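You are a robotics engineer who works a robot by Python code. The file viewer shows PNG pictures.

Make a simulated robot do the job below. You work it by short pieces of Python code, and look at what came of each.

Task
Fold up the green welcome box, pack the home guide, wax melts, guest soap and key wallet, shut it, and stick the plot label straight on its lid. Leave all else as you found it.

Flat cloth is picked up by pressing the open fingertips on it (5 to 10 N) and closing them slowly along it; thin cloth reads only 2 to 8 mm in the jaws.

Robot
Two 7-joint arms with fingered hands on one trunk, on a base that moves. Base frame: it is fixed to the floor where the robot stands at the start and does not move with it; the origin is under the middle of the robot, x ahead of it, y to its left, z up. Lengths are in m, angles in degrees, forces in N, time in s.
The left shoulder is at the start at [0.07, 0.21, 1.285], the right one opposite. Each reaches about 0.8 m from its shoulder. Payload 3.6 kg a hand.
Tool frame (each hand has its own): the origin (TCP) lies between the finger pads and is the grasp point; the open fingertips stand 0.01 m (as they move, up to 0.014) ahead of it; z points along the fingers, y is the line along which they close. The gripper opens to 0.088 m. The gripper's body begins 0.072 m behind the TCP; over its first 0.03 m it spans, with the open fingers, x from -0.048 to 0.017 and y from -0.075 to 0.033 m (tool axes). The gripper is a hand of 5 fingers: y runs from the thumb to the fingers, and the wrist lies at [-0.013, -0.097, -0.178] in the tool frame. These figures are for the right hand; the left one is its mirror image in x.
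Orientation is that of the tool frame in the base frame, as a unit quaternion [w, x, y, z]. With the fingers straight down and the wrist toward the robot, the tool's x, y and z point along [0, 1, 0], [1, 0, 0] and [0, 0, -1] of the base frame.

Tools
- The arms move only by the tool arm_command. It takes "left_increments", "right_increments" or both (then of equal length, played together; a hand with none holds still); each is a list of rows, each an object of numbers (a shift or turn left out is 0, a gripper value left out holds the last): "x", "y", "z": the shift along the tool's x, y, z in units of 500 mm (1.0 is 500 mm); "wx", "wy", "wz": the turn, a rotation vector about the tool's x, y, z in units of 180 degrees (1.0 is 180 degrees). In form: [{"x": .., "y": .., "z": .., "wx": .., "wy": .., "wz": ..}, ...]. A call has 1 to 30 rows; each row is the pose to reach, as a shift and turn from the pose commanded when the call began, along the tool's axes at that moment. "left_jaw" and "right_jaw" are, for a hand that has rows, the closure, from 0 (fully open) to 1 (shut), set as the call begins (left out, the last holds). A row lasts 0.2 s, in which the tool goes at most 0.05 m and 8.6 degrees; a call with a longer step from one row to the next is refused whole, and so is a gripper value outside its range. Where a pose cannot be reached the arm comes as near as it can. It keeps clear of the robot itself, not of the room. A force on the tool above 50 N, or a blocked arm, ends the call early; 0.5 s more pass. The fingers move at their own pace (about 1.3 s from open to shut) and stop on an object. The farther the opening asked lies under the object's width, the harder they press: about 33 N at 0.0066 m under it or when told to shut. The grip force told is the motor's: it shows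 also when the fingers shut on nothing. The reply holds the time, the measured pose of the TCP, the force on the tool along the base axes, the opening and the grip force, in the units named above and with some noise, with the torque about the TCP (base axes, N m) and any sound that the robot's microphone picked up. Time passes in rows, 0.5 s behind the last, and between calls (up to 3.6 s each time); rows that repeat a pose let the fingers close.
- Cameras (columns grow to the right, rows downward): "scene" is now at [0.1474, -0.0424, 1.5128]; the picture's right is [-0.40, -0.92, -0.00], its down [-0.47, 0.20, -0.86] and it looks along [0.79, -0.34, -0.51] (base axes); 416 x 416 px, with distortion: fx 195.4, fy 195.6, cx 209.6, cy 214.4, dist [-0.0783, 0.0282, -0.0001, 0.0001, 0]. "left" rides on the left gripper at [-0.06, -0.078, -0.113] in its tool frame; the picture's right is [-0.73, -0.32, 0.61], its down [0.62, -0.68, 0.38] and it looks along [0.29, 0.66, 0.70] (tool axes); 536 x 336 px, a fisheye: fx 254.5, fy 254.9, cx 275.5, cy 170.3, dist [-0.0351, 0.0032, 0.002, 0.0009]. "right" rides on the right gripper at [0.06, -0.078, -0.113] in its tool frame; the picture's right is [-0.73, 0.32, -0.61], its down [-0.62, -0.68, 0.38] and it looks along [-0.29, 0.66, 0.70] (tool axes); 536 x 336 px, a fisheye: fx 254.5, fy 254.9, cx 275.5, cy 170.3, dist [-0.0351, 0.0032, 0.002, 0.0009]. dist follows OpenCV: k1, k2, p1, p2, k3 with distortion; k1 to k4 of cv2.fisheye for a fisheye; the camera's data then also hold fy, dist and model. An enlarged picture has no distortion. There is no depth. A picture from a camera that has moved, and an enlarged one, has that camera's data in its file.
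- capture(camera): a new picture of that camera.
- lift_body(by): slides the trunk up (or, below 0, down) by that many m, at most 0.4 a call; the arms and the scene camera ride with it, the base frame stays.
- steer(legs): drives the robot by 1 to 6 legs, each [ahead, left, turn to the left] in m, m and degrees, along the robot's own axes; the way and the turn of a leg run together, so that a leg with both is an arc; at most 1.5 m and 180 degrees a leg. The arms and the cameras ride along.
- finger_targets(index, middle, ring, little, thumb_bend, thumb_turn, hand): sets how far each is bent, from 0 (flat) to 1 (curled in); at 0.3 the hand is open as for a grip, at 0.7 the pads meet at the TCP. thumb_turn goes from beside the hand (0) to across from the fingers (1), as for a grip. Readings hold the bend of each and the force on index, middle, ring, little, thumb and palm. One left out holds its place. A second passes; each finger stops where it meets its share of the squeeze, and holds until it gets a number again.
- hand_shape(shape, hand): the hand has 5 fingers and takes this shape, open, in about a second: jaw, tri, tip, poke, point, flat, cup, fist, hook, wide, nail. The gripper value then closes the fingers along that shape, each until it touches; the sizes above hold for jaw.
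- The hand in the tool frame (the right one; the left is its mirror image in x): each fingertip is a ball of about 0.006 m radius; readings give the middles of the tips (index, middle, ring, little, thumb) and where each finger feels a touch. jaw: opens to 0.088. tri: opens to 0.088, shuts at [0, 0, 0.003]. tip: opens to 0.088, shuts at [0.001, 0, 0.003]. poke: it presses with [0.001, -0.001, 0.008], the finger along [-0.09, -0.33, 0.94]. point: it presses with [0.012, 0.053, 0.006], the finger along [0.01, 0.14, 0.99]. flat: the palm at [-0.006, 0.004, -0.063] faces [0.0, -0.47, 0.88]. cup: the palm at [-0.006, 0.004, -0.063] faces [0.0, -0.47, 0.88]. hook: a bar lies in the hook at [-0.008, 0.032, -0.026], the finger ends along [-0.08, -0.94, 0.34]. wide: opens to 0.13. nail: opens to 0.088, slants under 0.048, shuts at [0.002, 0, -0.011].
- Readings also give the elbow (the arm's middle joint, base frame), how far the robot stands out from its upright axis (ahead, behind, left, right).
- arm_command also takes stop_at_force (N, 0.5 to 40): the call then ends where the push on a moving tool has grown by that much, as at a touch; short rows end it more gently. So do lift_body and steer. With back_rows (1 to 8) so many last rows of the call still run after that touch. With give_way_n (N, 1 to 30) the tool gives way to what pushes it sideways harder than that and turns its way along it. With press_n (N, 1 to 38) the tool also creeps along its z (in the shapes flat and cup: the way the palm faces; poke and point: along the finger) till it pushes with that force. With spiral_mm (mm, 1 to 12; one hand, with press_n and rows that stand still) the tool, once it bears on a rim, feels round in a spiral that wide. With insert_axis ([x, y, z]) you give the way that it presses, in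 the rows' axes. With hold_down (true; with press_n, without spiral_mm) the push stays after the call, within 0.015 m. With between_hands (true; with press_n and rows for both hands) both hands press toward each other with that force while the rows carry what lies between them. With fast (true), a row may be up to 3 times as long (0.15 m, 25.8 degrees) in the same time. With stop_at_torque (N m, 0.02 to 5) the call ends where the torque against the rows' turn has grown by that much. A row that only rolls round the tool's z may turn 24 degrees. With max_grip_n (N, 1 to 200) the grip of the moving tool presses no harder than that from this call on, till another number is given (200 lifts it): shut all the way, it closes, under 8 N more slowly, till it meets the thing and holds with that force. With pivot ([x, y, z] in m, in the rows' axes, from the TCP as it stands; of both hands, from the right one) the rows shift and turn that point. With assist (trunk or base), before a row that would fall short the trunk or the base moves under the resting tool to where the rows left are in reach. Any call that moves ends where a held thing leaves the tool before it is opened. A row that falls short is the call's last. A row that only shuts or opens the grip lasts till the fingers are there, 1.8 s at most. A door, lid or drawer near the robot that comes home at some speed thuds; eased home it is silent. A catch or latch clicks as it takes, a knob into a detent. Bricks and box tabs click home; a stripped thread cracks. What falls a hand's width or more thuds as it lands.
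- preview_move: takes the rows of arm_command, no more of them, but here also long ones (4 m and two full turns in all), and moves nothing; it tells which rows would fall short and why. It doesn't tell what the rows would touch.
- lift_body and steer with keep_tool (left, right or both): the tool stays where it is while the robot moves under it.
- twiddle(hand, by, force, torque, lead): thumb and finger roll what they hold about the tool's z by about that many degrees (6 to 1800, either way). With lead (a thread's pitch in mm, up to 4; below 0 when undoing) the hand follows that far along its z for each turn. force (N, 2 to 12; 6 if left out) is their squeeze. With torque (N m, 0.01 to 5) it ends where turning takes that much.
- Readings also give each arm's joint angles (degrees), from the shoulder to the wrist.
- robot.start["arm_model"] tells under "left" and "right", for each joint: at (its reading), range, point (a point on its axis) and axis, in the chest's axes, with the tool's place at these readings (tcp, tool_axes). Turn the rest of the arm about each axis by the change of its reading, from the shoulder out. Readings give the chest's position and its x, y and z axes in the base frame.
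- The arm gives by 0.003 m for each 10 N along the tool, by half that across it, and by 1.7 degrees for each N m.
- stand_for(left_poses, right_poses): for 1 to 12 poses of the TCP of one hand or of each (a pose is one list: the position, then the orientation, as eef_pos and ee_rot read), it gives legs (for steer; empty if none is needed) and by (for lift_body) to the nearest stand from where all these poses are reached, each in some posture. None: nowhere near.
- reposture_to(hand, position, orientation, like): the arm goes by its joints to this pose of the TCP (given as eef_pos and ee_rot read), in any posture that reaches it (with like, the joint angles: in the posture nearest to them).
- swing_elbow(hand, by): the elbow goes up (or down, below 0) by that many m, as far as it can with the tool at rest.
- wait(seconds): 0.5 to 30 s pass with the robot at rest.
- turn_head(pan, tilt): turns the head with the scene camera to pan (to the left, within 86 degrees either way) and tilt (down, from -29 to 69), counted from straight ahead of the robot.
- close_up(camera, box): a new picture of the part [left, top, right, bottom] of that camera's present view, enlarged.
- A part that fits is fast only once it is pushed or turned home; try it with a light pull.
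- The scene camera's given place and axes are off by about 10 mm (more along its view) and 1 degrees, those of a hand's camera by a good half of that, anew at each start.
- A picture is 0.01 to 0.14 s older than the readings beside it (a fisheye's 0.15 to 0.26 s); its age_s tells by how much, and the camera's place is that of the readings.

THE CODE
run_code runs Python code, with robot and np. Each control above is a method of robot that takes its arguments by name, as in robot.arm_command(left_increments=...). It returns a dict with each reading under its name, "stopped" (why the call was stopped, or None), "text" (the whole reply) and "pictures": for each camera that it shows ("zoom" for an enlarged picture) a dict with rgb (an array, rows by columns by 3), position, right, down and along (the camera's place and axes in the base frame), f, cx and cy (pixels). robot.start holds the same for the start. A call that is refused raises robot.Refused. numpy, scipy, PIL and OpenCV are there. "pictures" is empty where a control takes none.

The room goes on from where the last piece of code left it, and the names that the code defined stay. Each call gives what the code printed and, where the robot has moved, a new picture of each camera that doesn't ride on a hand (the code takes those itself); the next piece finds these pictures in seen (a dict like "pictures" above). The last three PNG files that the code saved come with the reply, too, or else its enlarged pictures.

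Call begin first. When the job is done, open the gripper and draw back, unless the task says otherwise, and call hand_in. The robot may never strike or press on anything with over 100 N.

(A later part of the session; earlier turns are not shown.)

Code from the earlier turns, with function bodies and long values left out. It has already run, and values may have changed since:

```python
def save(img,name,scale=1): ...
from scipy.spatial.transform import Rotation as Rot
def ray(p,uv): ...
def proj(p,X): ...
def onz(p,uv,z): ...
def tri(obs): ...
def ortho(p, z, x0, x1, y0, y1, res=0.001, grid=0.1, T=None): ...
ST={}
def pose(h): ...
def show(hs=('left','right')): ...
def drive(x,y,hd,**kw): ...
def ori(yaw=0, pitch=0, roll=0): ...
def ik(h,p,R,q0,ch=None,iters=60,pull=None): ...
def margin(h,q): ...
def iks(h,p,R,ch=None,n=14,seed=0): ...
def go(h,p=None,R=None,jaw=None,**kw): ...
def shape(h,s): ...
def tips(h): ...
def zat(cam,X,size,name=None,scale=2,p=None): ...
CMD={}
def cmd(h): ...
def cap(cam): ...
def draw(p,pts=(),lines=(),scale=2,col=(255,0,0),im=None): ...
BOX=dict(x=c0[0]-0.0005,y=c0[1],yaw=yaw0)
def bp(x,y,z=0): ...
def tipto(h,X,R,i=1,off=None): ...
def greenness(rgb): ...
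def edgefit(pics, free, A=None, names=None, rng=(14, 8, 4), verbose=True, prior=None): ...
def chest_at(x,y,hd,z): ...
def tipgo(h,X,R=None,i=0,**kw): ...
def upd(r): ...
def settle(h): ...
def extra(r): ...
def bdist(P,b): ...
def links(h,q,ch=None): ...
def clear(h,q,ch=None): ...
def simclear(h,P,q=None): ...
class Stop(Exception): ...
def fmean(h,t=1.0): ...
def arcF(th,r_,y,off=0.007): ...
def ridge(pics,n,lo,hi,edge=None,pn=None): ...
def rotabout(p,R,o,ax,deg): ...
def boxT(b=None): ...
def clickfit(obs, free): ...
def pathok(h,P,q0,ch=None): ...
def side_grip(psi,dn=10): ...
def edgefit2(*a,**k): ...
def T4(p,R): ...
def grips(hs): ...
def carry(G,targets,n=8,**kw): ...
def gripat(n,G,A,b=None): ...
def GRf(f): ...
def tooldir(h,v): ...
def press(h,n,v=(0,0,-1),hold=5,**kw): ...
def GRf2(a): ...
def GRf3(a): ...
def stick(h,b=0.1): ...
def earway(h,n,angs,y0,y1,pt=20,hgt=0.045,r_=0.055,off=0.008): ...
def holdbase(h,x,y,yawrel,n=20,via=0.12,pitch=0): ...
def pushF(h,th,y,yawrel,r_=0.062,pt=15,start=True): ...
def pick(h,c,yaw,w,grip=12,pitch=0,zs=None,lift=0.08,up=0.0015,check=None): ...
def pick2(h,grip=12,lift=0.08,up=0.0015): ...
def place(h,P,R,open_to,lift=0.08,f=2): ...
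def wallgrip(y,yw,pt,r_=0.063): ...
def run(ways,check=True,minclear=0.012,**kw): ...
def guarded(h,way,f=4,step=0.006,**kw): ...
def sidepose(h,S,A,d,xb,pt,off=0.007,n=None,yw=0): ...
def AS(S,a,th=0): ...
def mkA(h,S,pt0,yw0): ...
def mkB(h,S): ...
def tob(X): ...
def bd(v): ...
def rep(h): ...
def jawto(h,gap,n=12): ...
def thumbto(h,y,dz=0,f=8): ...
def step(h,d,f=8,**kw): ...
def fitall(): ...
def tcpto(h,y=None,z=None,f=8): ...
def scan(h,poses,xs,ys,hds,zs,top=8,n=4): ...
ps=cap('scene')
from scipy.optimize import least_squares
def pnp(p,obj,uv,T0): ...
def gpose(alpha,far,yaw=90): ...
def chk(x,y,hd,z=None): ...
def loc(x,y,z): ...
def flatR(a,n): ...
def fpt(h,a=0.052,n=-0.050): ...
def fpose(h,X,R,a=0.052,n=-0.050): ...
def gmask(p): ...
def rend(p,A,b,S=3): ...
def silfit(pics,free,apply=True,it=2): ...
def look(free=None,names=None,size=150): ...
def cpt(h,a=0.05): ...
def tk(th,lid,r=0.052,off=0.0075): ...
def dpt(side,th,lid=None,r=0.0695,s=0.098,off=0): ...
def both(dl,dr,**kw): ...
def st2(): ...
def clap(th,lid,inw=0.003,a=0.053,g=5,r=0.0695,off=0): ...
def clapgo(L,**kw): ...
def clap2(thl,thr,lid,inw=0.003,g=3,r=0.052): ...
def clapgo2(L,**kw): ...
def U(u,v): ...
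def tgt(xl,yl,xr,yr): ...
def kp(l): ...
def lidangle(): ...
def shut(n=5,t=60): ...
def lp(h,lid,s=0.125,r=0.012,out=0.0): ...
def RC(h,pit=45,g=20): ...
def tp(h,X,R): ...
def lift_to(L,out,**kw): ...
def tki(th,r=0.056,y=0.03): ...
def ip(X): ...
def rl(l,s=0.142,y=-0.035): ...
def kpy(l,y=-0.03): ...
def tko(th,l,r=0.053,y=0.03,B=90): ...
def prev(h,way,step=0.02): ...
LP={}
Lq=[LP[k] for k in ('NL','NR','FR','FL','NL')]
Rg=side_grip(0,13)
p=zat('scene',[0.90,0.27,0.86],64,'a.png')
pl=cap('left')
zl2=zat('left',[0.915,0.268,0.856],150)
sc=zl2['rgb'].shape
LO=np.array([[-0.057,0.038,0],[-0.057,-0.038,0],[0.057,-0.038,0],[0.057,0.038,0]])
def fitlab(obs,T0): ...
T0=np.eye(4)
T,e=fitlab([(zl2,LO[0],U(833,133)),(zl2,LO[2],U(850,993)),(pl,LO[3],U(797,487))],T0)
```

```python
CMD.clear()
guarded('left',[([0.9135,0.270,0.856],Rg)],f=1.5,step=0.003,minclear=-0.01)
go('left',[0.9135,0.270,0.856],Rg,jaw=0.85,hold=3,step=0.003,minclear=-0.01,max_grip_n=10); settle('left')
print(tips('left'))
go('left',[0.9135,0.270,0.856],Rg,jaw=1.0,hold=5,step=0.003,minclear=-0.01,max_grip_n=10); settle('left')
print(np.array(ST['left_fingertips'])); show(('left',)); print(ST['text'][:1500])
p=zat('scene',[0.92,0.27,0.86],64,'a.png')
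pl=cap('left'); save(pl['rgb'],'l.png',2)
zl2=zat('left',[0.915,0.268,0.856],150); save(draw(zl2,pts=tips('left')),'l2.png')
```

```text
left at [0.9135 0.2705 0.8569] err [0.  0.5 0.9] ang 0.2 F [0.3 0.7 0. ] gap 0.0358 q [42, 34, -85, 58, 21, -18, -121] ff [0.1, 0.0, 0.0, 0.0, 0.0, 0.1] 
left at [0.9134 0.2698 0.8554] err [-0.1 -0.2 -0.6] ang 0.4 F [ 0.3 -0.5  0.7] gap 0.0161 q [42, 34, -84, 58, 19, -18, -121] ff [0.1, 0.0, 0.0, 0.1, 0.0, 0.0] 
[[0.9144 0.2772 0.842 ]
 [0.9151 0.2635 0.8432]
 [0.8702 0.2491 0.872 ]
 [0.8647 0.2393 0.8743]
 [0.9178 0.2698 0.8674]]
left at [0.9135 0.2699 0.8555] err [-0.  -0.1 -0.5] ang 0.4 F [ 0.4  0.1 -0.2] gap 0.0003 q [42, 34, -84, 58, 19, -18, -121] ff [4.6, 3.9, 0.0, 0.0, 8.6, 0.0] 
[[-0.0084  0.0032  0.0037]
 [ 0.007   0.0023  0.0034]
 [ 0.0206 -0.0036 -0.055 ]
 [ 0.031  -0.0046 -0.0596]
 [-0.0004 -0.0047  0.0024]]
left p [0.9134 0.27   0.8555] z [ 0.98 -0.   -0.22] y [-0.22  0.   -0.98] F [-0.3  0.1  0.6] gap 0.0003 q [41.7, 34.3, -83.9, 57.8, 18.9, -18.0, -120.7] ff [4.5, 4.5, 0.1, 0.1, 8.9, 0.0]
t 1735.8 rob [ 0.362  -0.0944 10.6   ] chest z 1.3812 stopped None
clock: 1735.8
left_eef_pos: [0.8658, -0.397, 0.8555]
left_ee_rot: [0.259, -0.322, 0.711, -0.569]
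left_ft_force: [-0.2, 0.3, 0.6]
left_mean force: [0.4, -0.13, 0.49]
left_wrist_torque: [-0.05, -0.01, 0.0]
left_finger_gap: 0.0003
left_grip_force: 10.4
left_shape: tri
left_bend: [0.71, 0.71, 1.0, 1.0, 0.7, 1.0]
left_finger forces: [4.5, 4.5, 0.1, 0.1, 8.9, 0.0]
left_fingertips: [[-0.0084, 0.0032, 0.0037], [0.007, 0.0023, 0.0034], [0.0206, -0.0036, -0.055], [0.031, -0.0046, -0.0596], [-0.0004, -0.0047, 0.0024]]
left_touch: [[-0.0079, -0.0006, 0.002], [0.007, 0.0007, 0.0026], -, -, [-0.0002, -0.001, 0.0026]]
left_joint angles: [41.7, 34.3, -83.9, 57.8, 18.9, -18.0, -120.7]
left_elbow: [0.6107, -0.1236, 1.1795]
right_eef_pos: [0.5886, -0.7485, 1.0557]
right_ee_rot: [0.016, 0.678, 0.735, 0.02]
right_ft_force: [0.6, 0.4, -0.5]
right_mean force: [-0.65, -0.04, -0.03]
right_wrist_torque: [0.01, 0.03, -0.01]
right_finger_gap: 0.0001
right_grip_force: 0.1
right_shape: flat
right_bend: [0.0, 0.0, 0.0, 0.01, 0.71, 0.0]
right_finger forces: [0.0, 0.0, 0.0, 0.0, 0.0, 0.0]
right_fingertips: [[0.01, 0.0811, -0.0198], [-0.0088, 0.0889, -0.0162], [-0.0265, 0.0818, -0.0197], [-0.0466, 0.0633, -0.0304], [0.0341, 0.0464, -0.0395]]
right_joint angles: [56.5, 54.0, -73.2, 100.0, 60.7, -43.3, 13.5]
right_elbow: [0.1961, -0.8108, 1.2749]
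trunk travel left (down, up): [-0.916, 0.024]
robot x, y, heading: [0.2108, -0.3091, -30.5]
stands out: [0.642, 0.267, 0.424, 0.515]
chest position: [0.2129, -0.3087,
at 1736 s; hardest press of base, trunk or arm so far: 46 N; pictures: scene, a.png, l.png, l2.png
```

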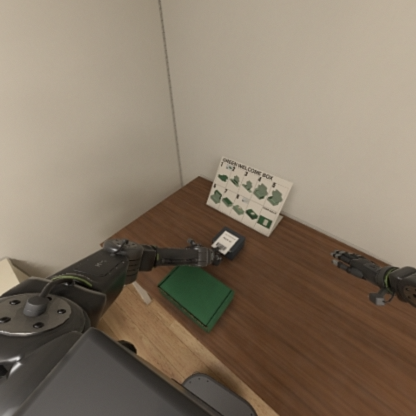

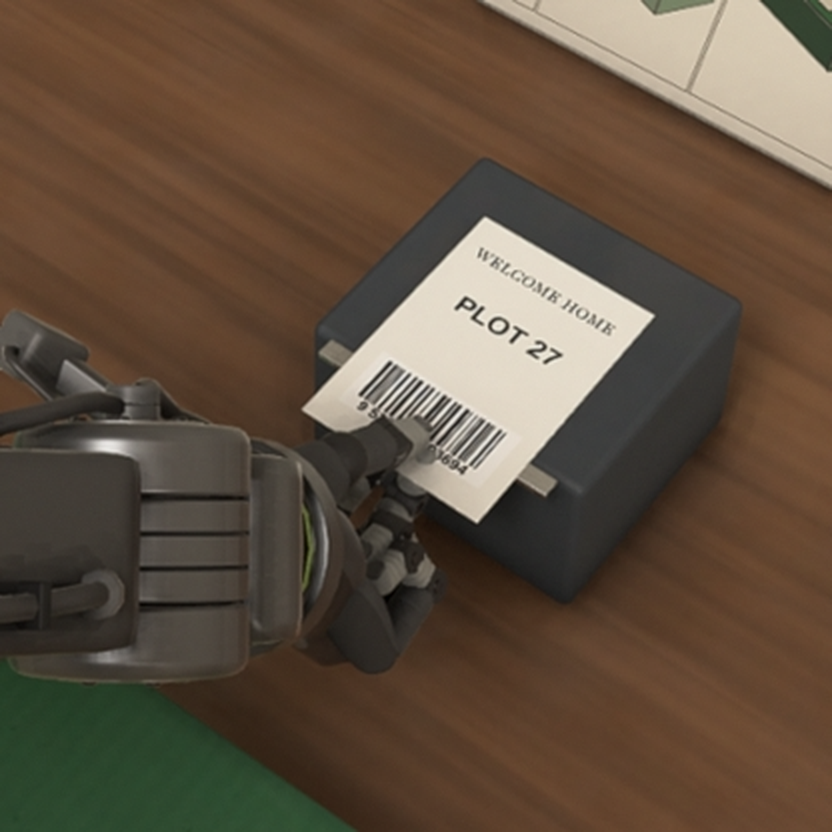

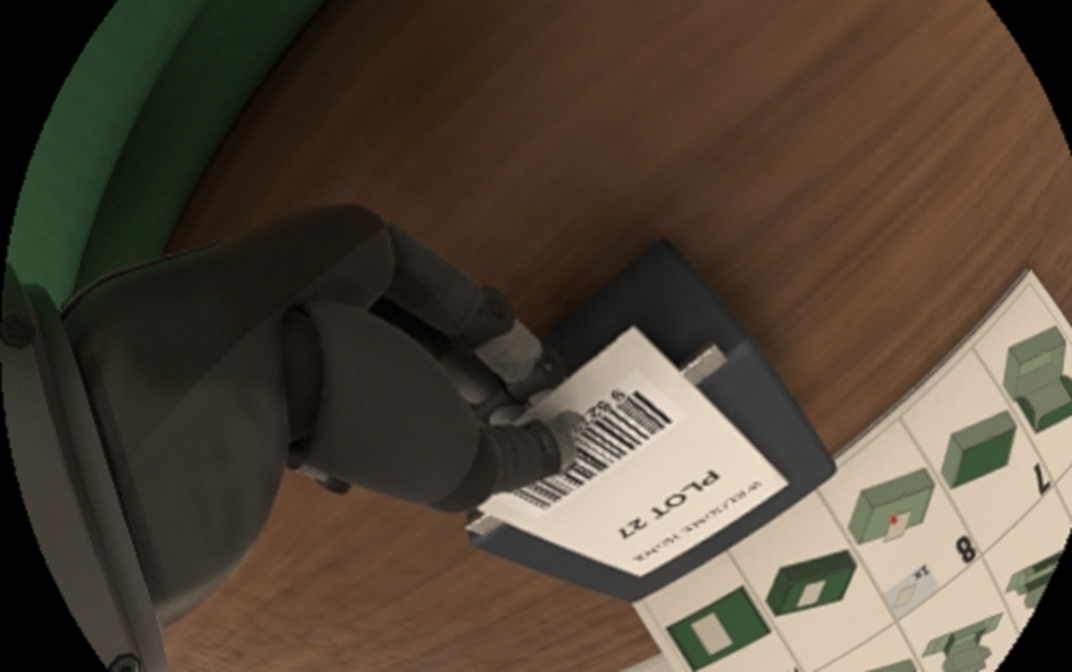

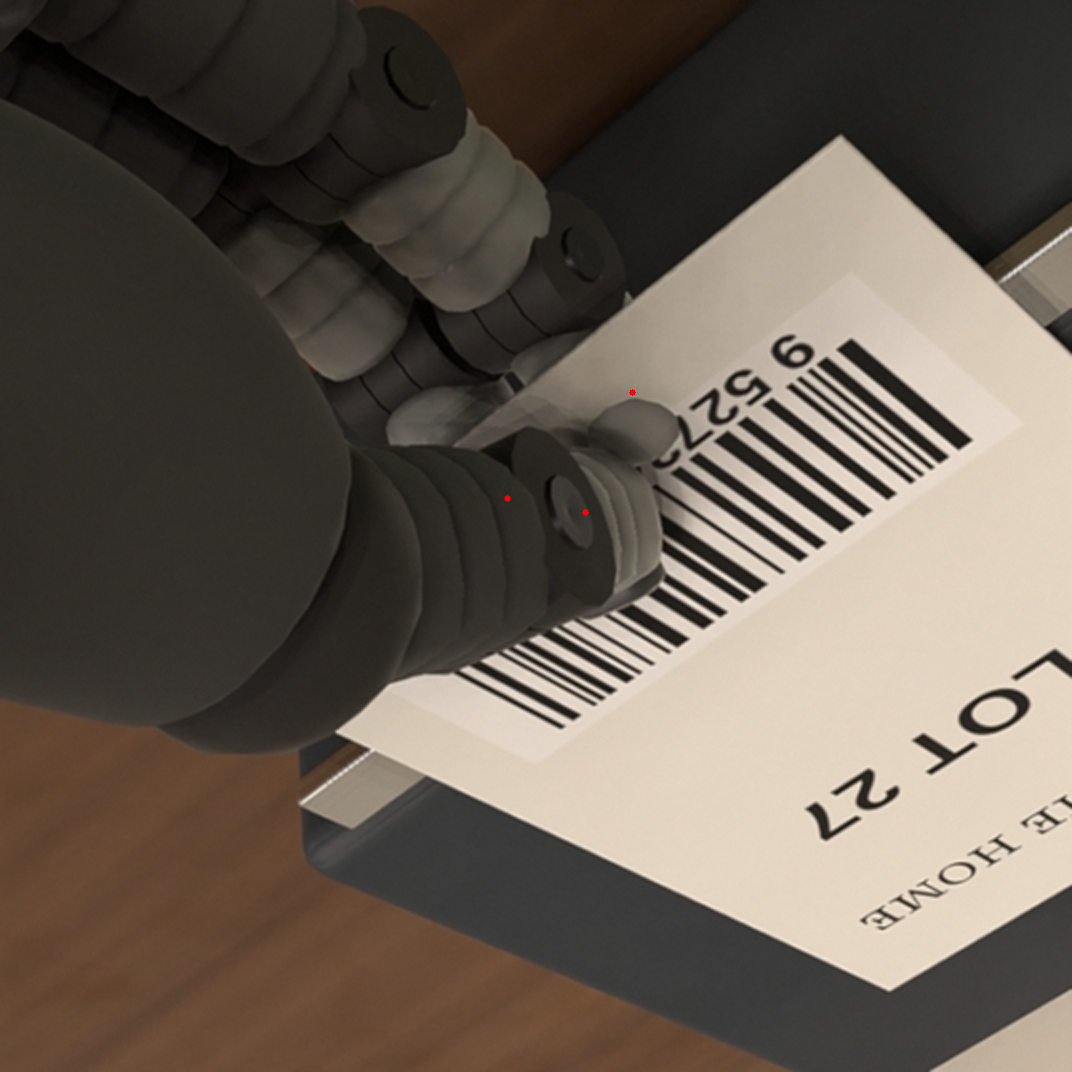

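```python
def st(d,h='left',f=6,step=0.002,**kw):
    try: guarded(h,[(cmd(h)[0]+np.array(d),None)],f=f,step=step,minclear=-0.015,**kw)
    except Stop as e: print('STOP',e)
    print('  touch',ST.get(h+'_touch'),'mean',ST.get(h+'_mean force'))
st([-0.004,0,0.004],hold=3)
p=zat('scene',[0.92,0.27,0.86],64,'a.png')
pl=cap('left'); save(pl['rgb'],'l.png',2)
```

```text
left at [0.9091 0.2713 0.8622] err [-0.3  1.3  2.7] ang 0.0 F [1.1 0.2 0.6] gap 0.0003 q [42, 36, -84, 61, 18, -19, -120] ff [4.6, 3.7, 0.1, 0.0, 8.3, 0.0] 
  touch [[-0.0078, -0.0002, 0.0012], [0.0078, -0.0011, 0.0017], None, None, [-0.0002, -0.0018, 0.0032]] mean [-0.29, -0.24, -0.14]
at 1737 s; hardest press of base, trunk or arm so far: 46 N; pictures: scene, a.png, l.png
```

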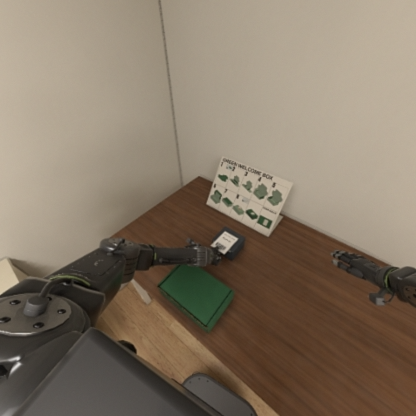

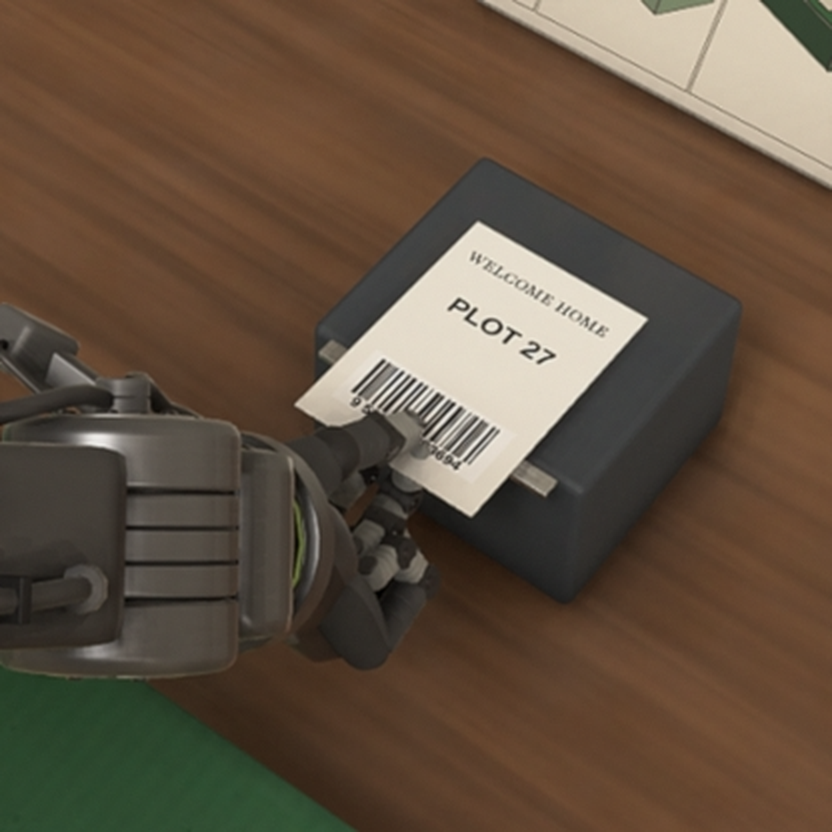

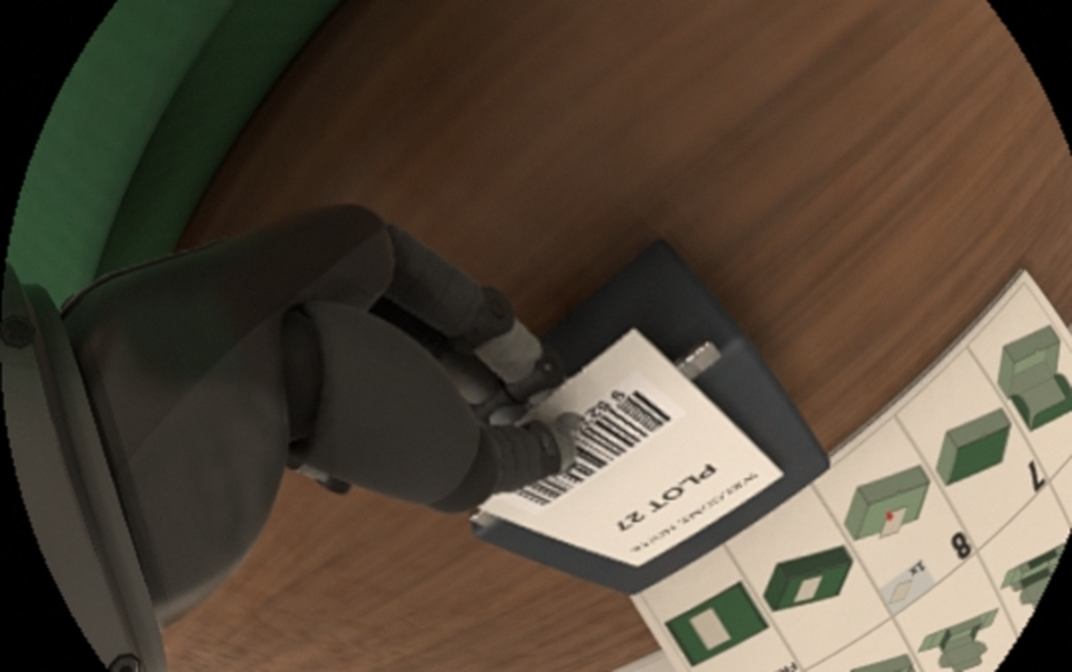

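```python
st([-0.005,0,0.025],hold=3,step=0.003)
p=zat('scene',[0.93,0.27,0.87],64,'a.png')
pl=cap('left'); save(pl['rgb'],'l.png',2)
```

```text
left at [0.9051 0.2711 0.8862] err [ 0.9 -0.2 -1. ] ang 0.1 F [-0.5 -0.8  0. ] gap 0.0003 q [42, 40, -82, 69, 20, -24, -121] ff [4.3, 3.7, 0.0, 0.0, 8.1, 0.1] 
  touch [[-0.0072, 0.0, 0.0019], [0.0072, -0.0005, 0.0018], None, None, [0.0003, -0.0012, 0.0031]] mean [-0.09, 0.32, -0.22]
at 1740 s; hardest press of base, trunk or arm so far: 46 N; pictures: scene, a.png, l.png
```

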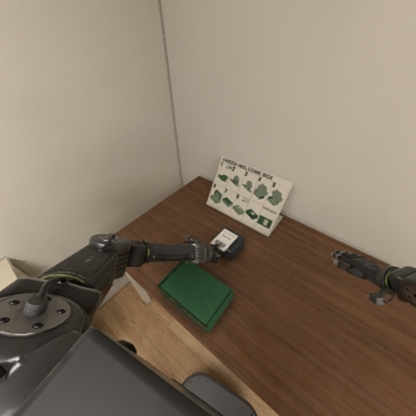

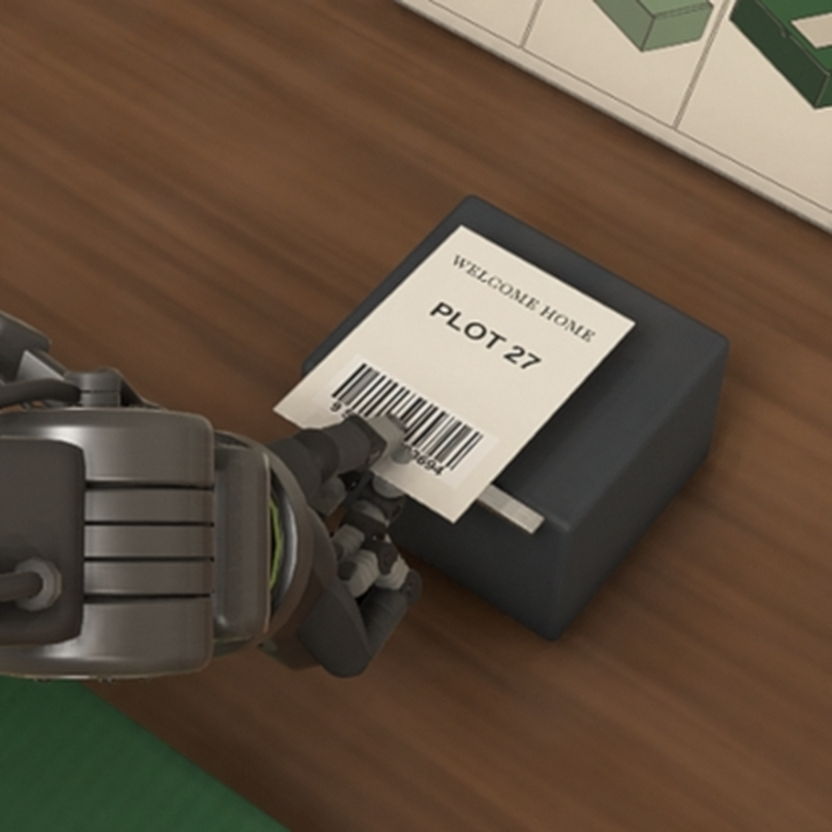

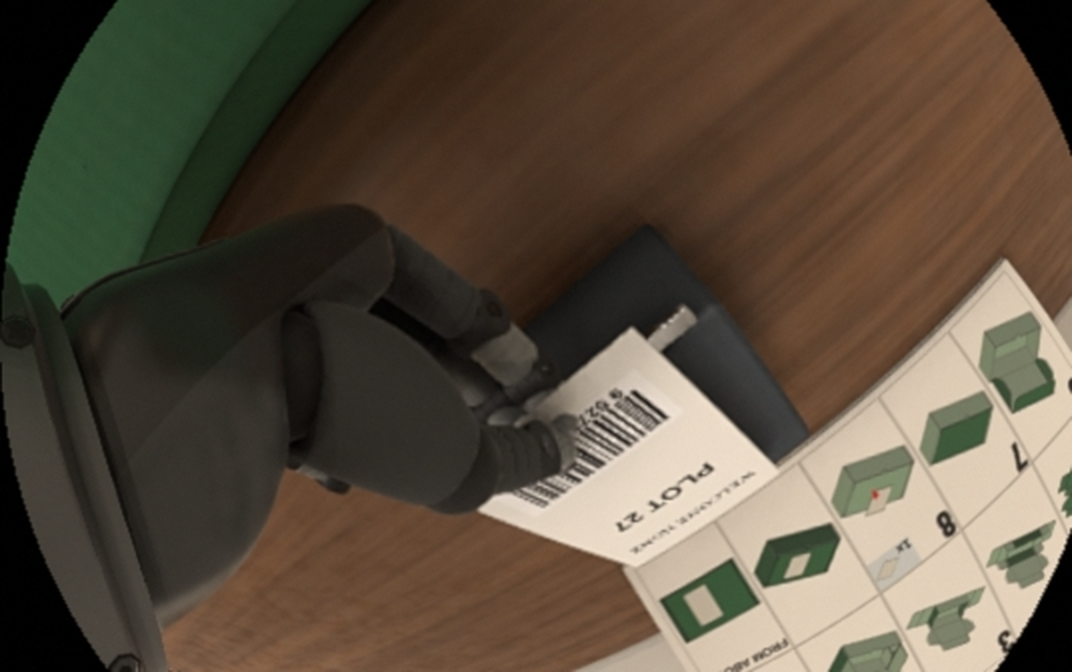

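```python
def Tof(h):
    p_,R_=pose(h); T=np.eye(4); T[:3,:3]=R_; T[:3,3]=p_; return T
def rep(T):
    e=Rot.from_matrix(T[:3,:3]).as_euler('ZYX',degrees=True); print('centre',T[:3,3].round(4),'yaw %.2f pitch(down) %.2f roll %.2f'%tuple(e))
T0=np.eye(4); T0[:3,3]=[0.95,0.27,0.88]
obs=[(p,LO[i],U(*a)) for i,a in enumerate([(273,410),(454,523),(635,323),(462,225)])]+[(pl,LO[0],U(632,327)),(pl,LO[3],U(778,467)),(pl,LO[2],U(637,566))]
T,e=fitlab(obs,T0); rep(T); print(e)
T2,e=fitlab(obs[4:],T0); rep(T2); print(e)
TL=np.linalg.inv(Tof('left'))@T; print(TL.round(3))
st([-0.01,0,0.06],step=0.006)
Rp=side_grip(1.3,24)
scan('left',[(np.array([0.66,0.211,0.90]),Rp),(np.array([0.60,0.211,0.91]),Rp),(np.array([0.66,0.211,0.98]),Rp)],[0.1,0.17,0.24,0.3,0.36],[-0.2,-0.1,0.0],[0,10,25],[1.38],top=10)
```

```text
centre [0.9528 0.2707 0.8807] yaw 0.53 pitch(down) 3.21 roll -0.37
0.0011149941163252908
centre [0.9526 0.2713 0.8826] yaw 0.45 pitch(down) 4.54 roll -1.71
2.0696669725261962e-09
[[-0.01  -1.    -0.009  0.   ]
 [-0.165  0.011 -0.986 -0.005]
 [ 0.986 -0.008 -0.165  0.048]
 [ 0.     0.     0.     1.   ]]
left at [0.8956 0.2708 0.9478] err [ 0.6 -0.3  1.6] ang 0.1 F [0.5 0.  0.8] gap 0.0003 q [46, 49, -83, 86, 23, -32, -121] ff [4.2, 4.1, 0.1, 0.0, 8.4, 0.0] 
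  touch [[-0.0075, 0.0002, 0.0025], [0.0076, -0.0005, 0.0022], None, None, [0.0003, -0.0008, 0.0017]] mean [-0.09, 0.32, -0.22]
(22.6, (0.17, -0.2, 10, 1.38), 36, 0.038, [48, 52, -88, 80, 42, -31, -135])
(22.5, (0.1, -0.1, 25, 1.38), 23, 0.038, [55, 11, -89, 49, 50, -37, -149])
(22.5, (0.17, -0.1, 25, 1.38), 27, 0.038, [50, 25, -88, 74, 35, -43, -135])
(22.5, (0.24, -0.2, 10, 1.38), 36, 0.038, [41, 62, -87, 94, 29, -31, -123])
(21.9, (0.17, -0.2, 0, 1.38), 43, 0.036, [40, 65, -85, 87, 34, -27, -122])
(21.2, (0.17, -0.2, 25, 1.38), 23, 0.035, [59, 30, -100, 64, 56, -29, -149])
(21.2, (0.3, -0.2, 10, 1.38), 27, 0.035, [35, 69, -88, 103, 15, -31, -111])
(20.9, (0.1, -0.1, 10, 1.38), 32, 0.035, [52, 35, -89, 70, 40, -38, -130])
(20.6, (0.24, -0.2, 0, 1.38), 31, 0.034, [30, 73, -83, 99, 17, -28, -106])
(20.6, (0.24, -0.1, 10, 1.38), 25, 0.034, [34, 53, -81, 102, 18, -47, -115])
at 1743 s; hardest press of base, trunk or arm so far: 46 N; pictures: scene
```

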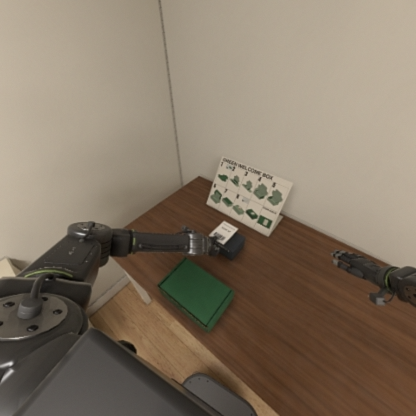

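```python
def score(h,poses,ch,n=4,q0s=()):
    best=None
    cands=[q for m,q,el in iks(h,*poses[0],ch,n=n)]
    for q in cands:
        mm=margin(h,q); cl=clear(h,q,ch)[0]; qq=q
        for p_,R_ in poses[1:]:
            qq,e=ik(h,p_,R_,qq,ch); mm=min(mm,margin(h,qq) if e<1e-3 else -1); cl=min(cl,clear(h,qq,ch)[0])
        if best is None or mm>best[0]: best=(round(mm),round(cl,3),q.astype(int).tolist())
    return best
Lp=[(np.array([0.66,0.211,0.885]),Rp),(np.array([0.60,0.211,0.895]),Rp),(np.array([0.66,0.211,0.96]),Rp)]
out=[]
import time; t0=time.time()
for x in [0.17,0.23,0.29]:
  for y in [-0.12,-0.05,0.02]:
    for hd in [10,22,34]:
      for z in [1.30,1.38]:
        ch=chest_at(x,y,hd,z)
        a=score('left',Lp,ch,n=3)
        if not a or a[0]<12: continue
        for yw,pt in [(60,20),(75,25)]:
            Rr=ori(yw,pt)
            b=score('right',[(np.array([0.75,0.211,0.87]),Rr),(np.array([0.75,0.211,0.93]),Rr)],ch,n=3)
            if b: out.append((min(a[0],b[0]),(x,y,hd,z),a,(yw,pt),b))
for o in sorted(out,key=lambda t:-t[0])[:12]: print(o)
print(time.time()-t0)
```

```text
(31, (0.23, -0.12, 34, 1.38), (31, 0.021, [50, 23, -94, 76, 34, -40, -137]), (60, 20), (31, 0.049, [37, 8, -60, 46, 1, -12, 42]))
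(31, (0.23, -0.12, 34, 1.38), (31, 0.021, [50, 23, -94, 76, 34, -40, -137]), (75, 25), (32, 0.044, [49, 9, -94, 35, 38, 12, 31]))
(28, (0.29, -0.12, 34, 1.38), (28, 0.017, [45, 32, -93, 89, 26, -43, -131]), (60, 20), (32, 0.043, [29, 9, -60, 60, -13, -21, 52]))
(28, (0.29, -0.12, 34, 1.38), (28, 0.017, [45, 32, -93, 89, 26, -43, -131]), (75, 25), (36, 0.048, [35, 13, -69, 55, 16, -2, 27]))
(27, (0.17, -0.05, 34, 1.38), (27, 0.018, [49, 7, -92, 61, 35, -42, -138]), (60, 20), (42, 0.047, [40, 19, -68, 48, 24, -5, 29]))
(27, (0.17, -0.05, 34, 1.38), (27, 0.018, [49, 7, -92, 61, 35, -42, -138]), (75, 25), (30, 0.046, [50, 17, -95, 32, 22, 22, 48]))
(25, (0.17, -0.12, 34, 1.3), (25, 0.021, [60, 19, -92, 75, 46, -47, -142]), (60, 20), (39, 0.043, [48, 16, -69, 54, 25, -18, 32]))
(25, (0.17, -0.12, 34, 1.3), (25, 0.021, [60, 19, -92, 75, 46, -47, -142]), (75, 25), (36, 0.046, [65, 16, -111, 44, 48, 11, 39]))
(22, (0.23, -0.12, 34, 1.3), (22, 0.016, [56, 29, -92, 91, 38, -51, -135]), (60, 20), (41, 0.043, [41, 18, -66, 69, 8, -28, 45]))
(22, (0.23, -0.12, 34, 1.3), (22, 0.016, [56, 29, -92, 91, 38, -51, -135]), (75, 25), (45, 0.046, [48, 22, -78, 64, 38, -7, 20]))
(22, (0.23, -0.05, 34, 1.38), (22, 0.018, [45, 17, -92, 79, 25, -48, -130]), (60, 20), (44, 0.044, [29, 21, -58, 64, 1, -15, 42]))
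(22, (0.23, -0.05, 34, 1.38), (22, 0.018, [45, 17, -92, 79, 25, -48, -130]), (75, 25), (48, 0.04, [42, 25, -84, 56, 40, 7, 18]))
8.436601877212524
at 1743 s; hardest press of base, trunk or arm so far: 46 N; pictures: none, as the robot has not moved
```

```python
print(chk(0.2,-0.09,10),chk(0.2,-0.09,31))
drive(0.2,-0.09,31); CMD.clear(); show()
Rp=side_grip(1.0,22)
way=[([0.66,0.211,0.96],Rp)]
print(prev('left',way))
run({'left':way},step=0.015,ang=3)
upd(robot.turn_head(pan=0,tilt=50))
p=zat('scene',[0.70,0.23,0.88],100,'a.png')
pl=cap('left'); save(pl['rgb'],'l.png',2)
```

```text
[('left', (0.06882481834568446, 'palm', 'box')), ('right', (0.3165395066523029, 'palm', 'table'))] [('left', (0.10945716915590362, 'palm', 'box')), ('right', (0.2427024944890165, 'palm', 'box'))]
drive [ 0.1962 -0.0909 31.1   ] None
left p [0.5704 0.4419 0.9468] z [ 0.91  0.34 -0.22] y [-0.21 -0.08 -0.97] F [0.2 0.2 0.3] gap 0.0003 q [46.4, 49.1, -82.9, 85.6, 23.8, -32.5, -121.7] ff [3.8, 4.3, 0.1, 0.0, 8.1, 0.0]
right p [0.7659 0.0378 1.0561] z [ 0.01  0.05 -1.  ] y [0.4  0.92 0.05] F [-0.1 -0.1  0.1] gap 0.0001 q [56.6, 54.0, -73.2, 100.1, 60.7, -43.4, 13.5] ff [0.0, 0.1, 0.1, 0.0, 0.0, 0.0]
t 1745.9 rob [ 0.1962 -0.0909 31.1   ] chest z 1.3795 stopped None
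every row is in reach
left at [0.6591 0.2091 0.9618] err [-0.9 -1.9  1.8] ang 0.2 F [-0.   0.9  0.5] gap 0.0003 q [54, 26, -91, 90, 33, -52, -130] ff [4.0, 4.2, 0.0, 0.0, 8.2, 0.1]
at 1751 s; hardest press of base, trunk or arm so far: 46 N; pictures: scene, a.png, l.png
```

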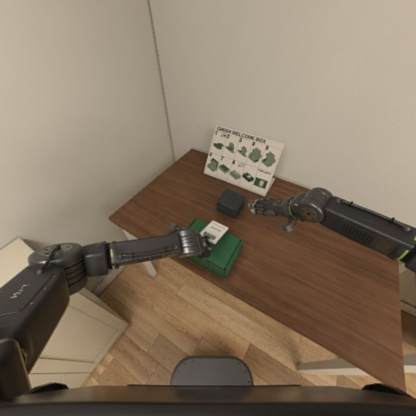

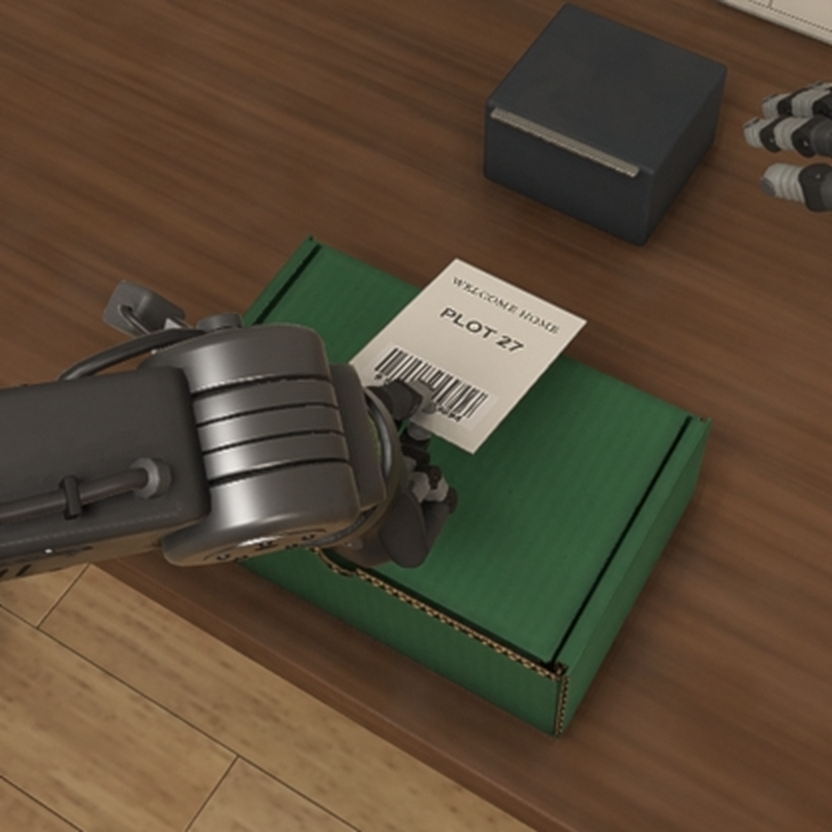

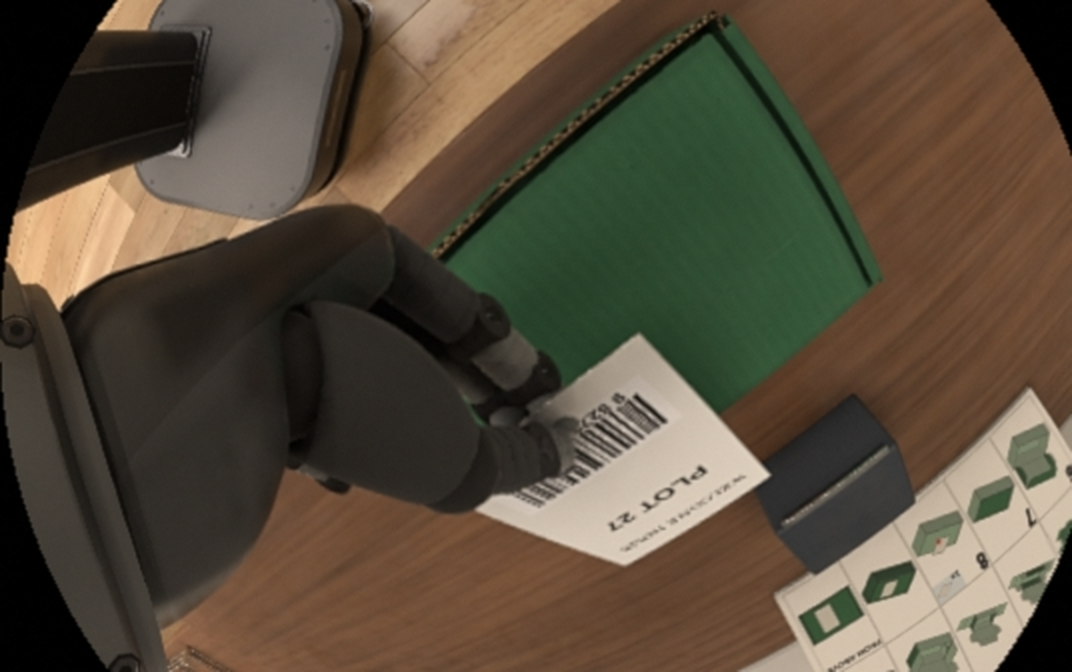

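```python
T0=Tof('left')@TL
obs=[(p,LO[i],U(*a)) for i,a in [(1,(473,453)),(2,(587,320)),(3,(457,259))]]+[(pl,LO[0],U(640,333)),(pl,LO[3],U(771,475)),(pl,LO[2],U(625,566))]
T,e=fitlab(obs,T0); rep(T); print(e)
T2,e=fitlab(obs[3:],T0); rep(T2); print(e)
TL=np.linalg.inv(Tof('left'))@T; print(TL.round(3))
o=ortho(p,0.859,0.59,0.82,0.08,0.39,res=0.0003,grid=0.02); save(o,'c.png')
o=ortho(pl,0.859,0.59,0.82,0.08,0.39,res=0.0003,grid=0.02); save(o,'d.png')
shape('right','poke')
Rr=ori(65,20)
way=[([0.77,0.10,0.97],Rr)]
print(prev('right',way))
run({'right':way})
pr=cap('right'); save(pr['rgb'],'r.png',2)
print(np.array(ST['right_fingertips']))
```

```text
centre [0.7075 0.2094 0.9468] yaw -0.88 pitch(down) 13.78 roll -0.14
0.0011578209542239537
centre [0.7057 0.2107 0.9505] yaw -0.84 pitch(down) 14.67 roll -0.36
5.664008394246078e-09
[[ 0.037 -0.999  0.004  0.001]
 [-0.143 -0.01  -0.99  -0.004]
 [ 0.989  0.036 -0.143  0.05 ]
 [ 0.     0.     0.     1.   ]]
every row is in reach
right at [0.7685 0.1031 0.9687] err [-1.5  3.1 -1.3] ang 0.1 F [-0.5  0.1  0.6] gap 0.0001 q [40, 41, -67, 85, 36, -19, 21] ff [0.1, 0.0, 0.0, 0.0, 0.0, 0.1] 
[[ 0.0025  0.0003  0.0032]
 [-0.0085 -0.0031 -0.0393]
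 [-0.0215 -0.0061 -0.0477]
 [-0.0316 -0.0063 -0.0525]
 [ 0.0052 -0.0018 -0.0326]]
at 1754 s; hardest press of base, trunk or arm so far: 46 N; pictures: scene, c.png, d.png, r.png
```

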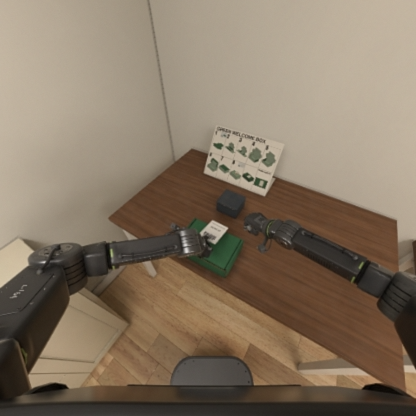

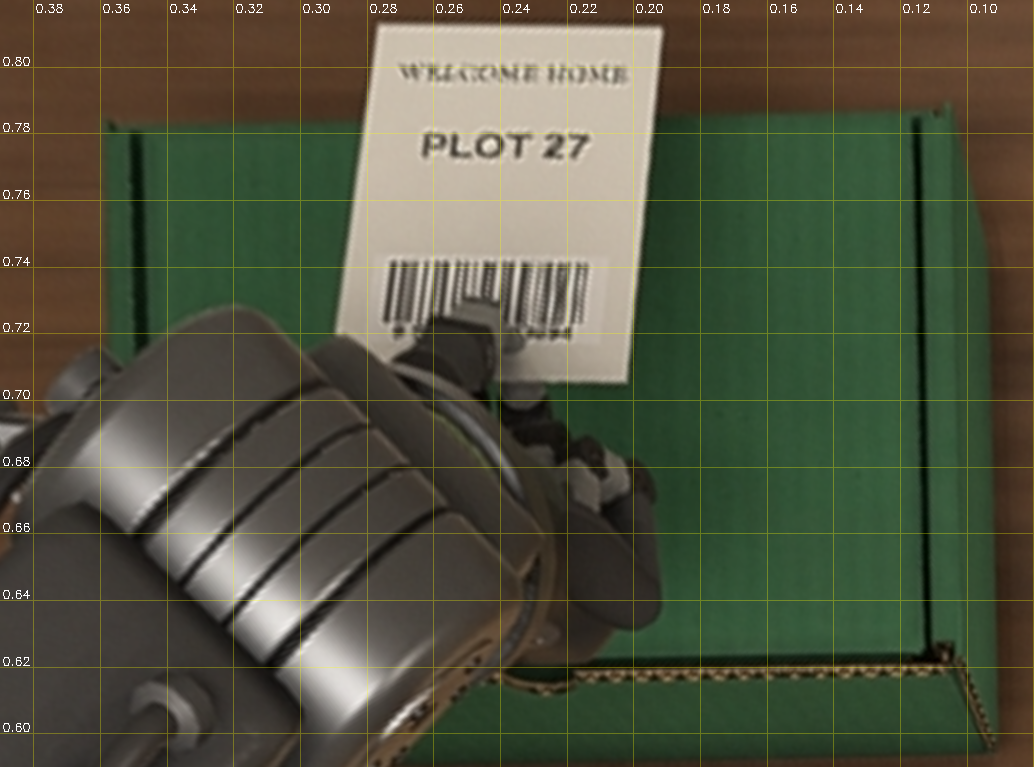

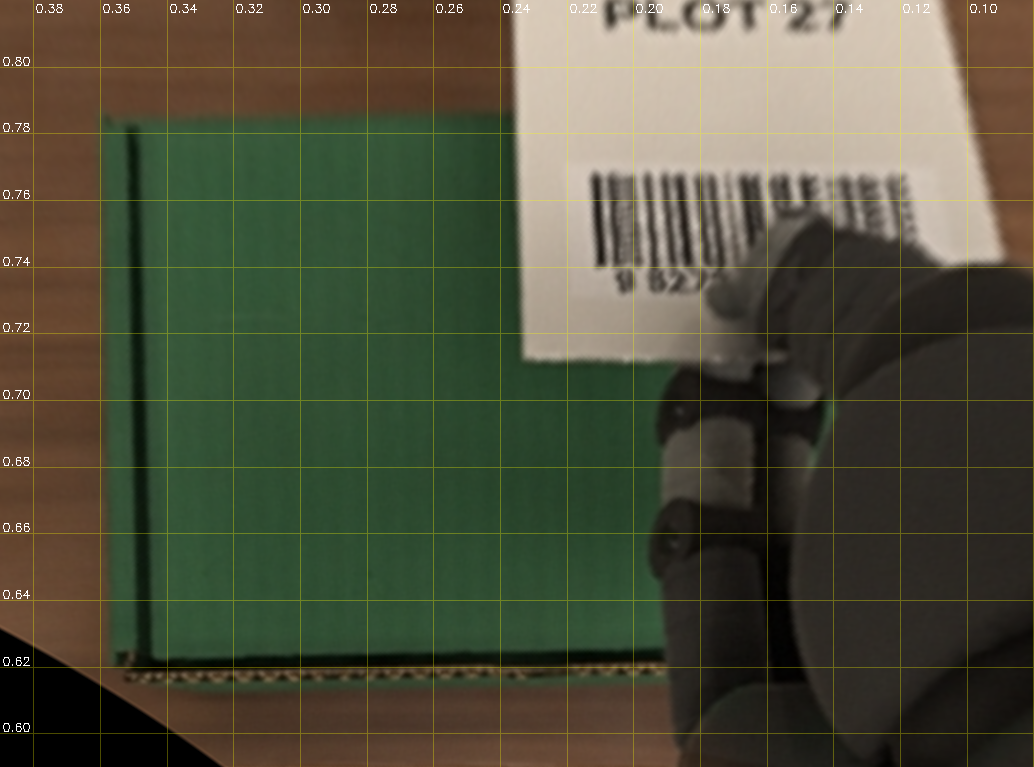

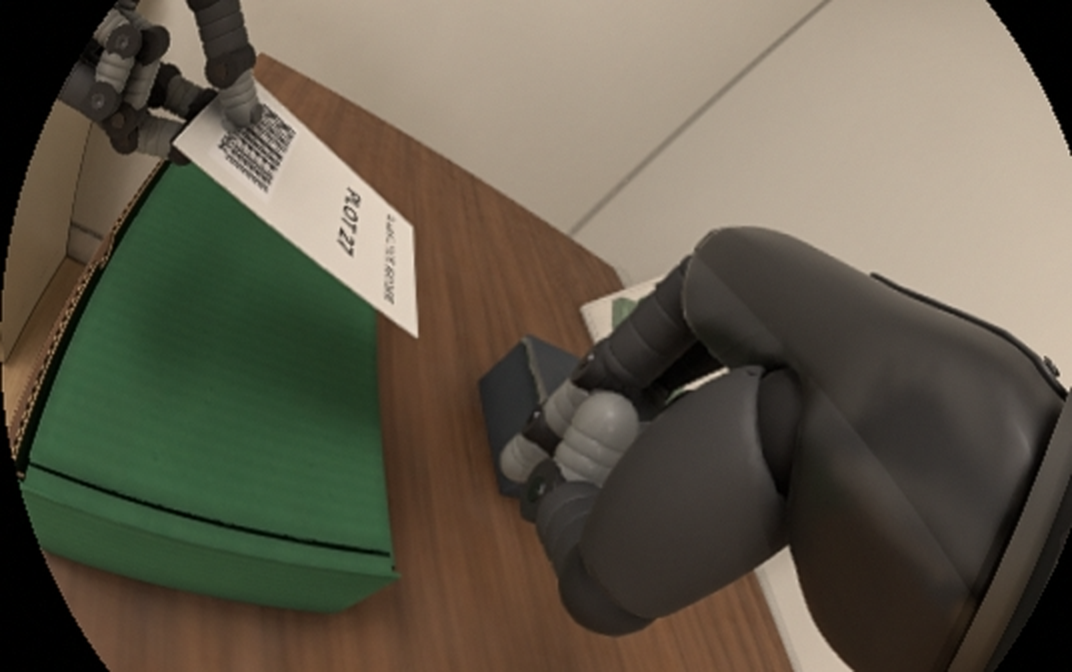

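```python
from scipy.ndimage import map_coordinates
def edgefit(pics,T0,win=(14,6),show_=None):
    T=T0.copy()
    for w in win:
        obs=[]
        for pi,pic in enumerate(pics):
            g=pic['rgb'].astype(float); G=g.min(2); H,Wd=G.shape
            for k in range(4):
                a,b=LO[k],LO[(k+1)%4]
                for s in np.linspace(0.06,0.94,16):
                    X=a+(b-a)*s; Xw=T[:3,:3]@X+T[:3,3]; dW=T[:3,:3]@(b-a)
                    u=proj(pic,Xw); t=proj(pic,Xw+0.01*dW)-u; t/=np.linalg.norm(t); n=np.array([-t[1],t[0]])
                    if n@(u-proj(pic,T[:3,3]))<0: n=-n
                    r_=np.arange(-w,w+0.01,0.25); P=u+r_[:,None]*n
                    if P.min()<3 or P[:,0].max()>Wd-4 or P[:,1].max()>H-4: continue
                    v=np.mean([map_coordinates(G,[P[:,1]+o*t[1],P[:,0]+o*t[0]],order=1) for o in(-1,0,1)],0)
                    d=v[:-8]-v[8:]; i=int(np.argmax(d))
                    if d[i]<35 or v[i]<115 or i<2 or i>len(d)-3: continue
                    lo=max(i-4,0); hi=min(i+5,len(d)); ww=np.clip(d[lo:hi]-0.7*d[i],0,None); ii=(ww*np.arange(lo,hi)).sum()/ww.sum()
                    uv=u+(r_[0]+(ii+4)*0.25)*n
                    obs.append((pi,k,ray(pic,uv),uv))
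        def mk(v):
            Q=np.eye(4); Q[:3,:3]=Rot.from_rotvec(v[3:]).as_matrix()@T[:3,:3]; Q[:3,3]=T[:3,3]+v[:3]; return Q
        def f(v):
            Q=mk(v); C=LO@Q[:3,:3].T+Q[:3,3]; o=[]
            for pi,k,d,uv in obs:
                a,b=C[k],C[(k+1)%4]; n=np.cross(b-a,d); n/=np.linalg.norm(n); o.append(n@(a-pics[pi]['position']))
            return np.r_[o,v[:3]*0.02,v[3:]*0.001]
        s=least_squares(f,np.zeros(6),x_scale=[1e-3]*3+[1e-2]*3,loss='cauchy',f_scale=0.0008); T=mk(s.x)
    return T,len(obs),float(np.median(np.abs(s.fun[:len(obs)])))
def labT(far,yaw,pitch,roll=0):
    T=np.eye(4); T[:3,:3]=Rot.from_euler('ZYX',[yaw,pitch,roll],degrees=True).as_matrix(); T[:3,3]=np.array(far)-T[:3,:3]@[0.057,0,0]; return T
def labC(T): return LO@T[:3,:3].T+T[:3,3]
def meas():
    global TL,ps,pl,pr,T
    T0=Tof('left')@TL
    ps=zat('scene',T0[:3,3],64); pl=cap('left'); pr=cap('right')
    T,n,e=edgefit([ps,pl,pr],T0); rep(T); print(n,e,'far',labC(T)[2:].mean(0).round(4),'near',labC(T)[:2].mean(0).round(4))
    TL=np.linalg.inv(Tof('left'))@T
    C=labC(T); L=[list(C)+[C[0]]]
    save(draw(ps,lines=L),'a.png'); save(draw(pl,lines=L),'l.png'); save(draw(pr,lines=L),'r.png')
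FAR=np.array([0.7615,0.2127,0.859])
Td=labT(FAR+[0,0,0.012],1.3,15); H=Td@np.linalg.inv(TL); print(H.round(3))
try: guarded('left',[(H[:3,3],H[:3,:3])],f=1.5,step=0.006,minclear=-0.02)
except Stop as e: print(e)
meas()
```

```text
[[ 0.06  -0.394  0.917  0.659]
 [-0.998 -0.019  0.057  0.209]
 [-0.005 -0.919 -0.394  0.902]
 [ 0.     0.     0.     1.   ]]
left at [0.6585 0.2107 0.9039] err [-0.   1.4  2.2] ang 0.3 F [0.7 0.4 0. ] gap 0.0003 q [50, 21, -92, 78, 29, -46, -129] ff [4.3, 3.6, 0.1, 0.0, 8.0, 0.1] 
centre [0.7038 0.2113 0.8898] yaw 2.82 pitch(down) 15.21 roll 2.11
153 0.00029551950139275284 far [0.7587 0.214  0.8748] near [0.6489 0.2086 0.9047]
at 1758 s; hardest press of base, trunk or arm so far: 46 N; pictures: scene, a.png, l.png, r.png
```

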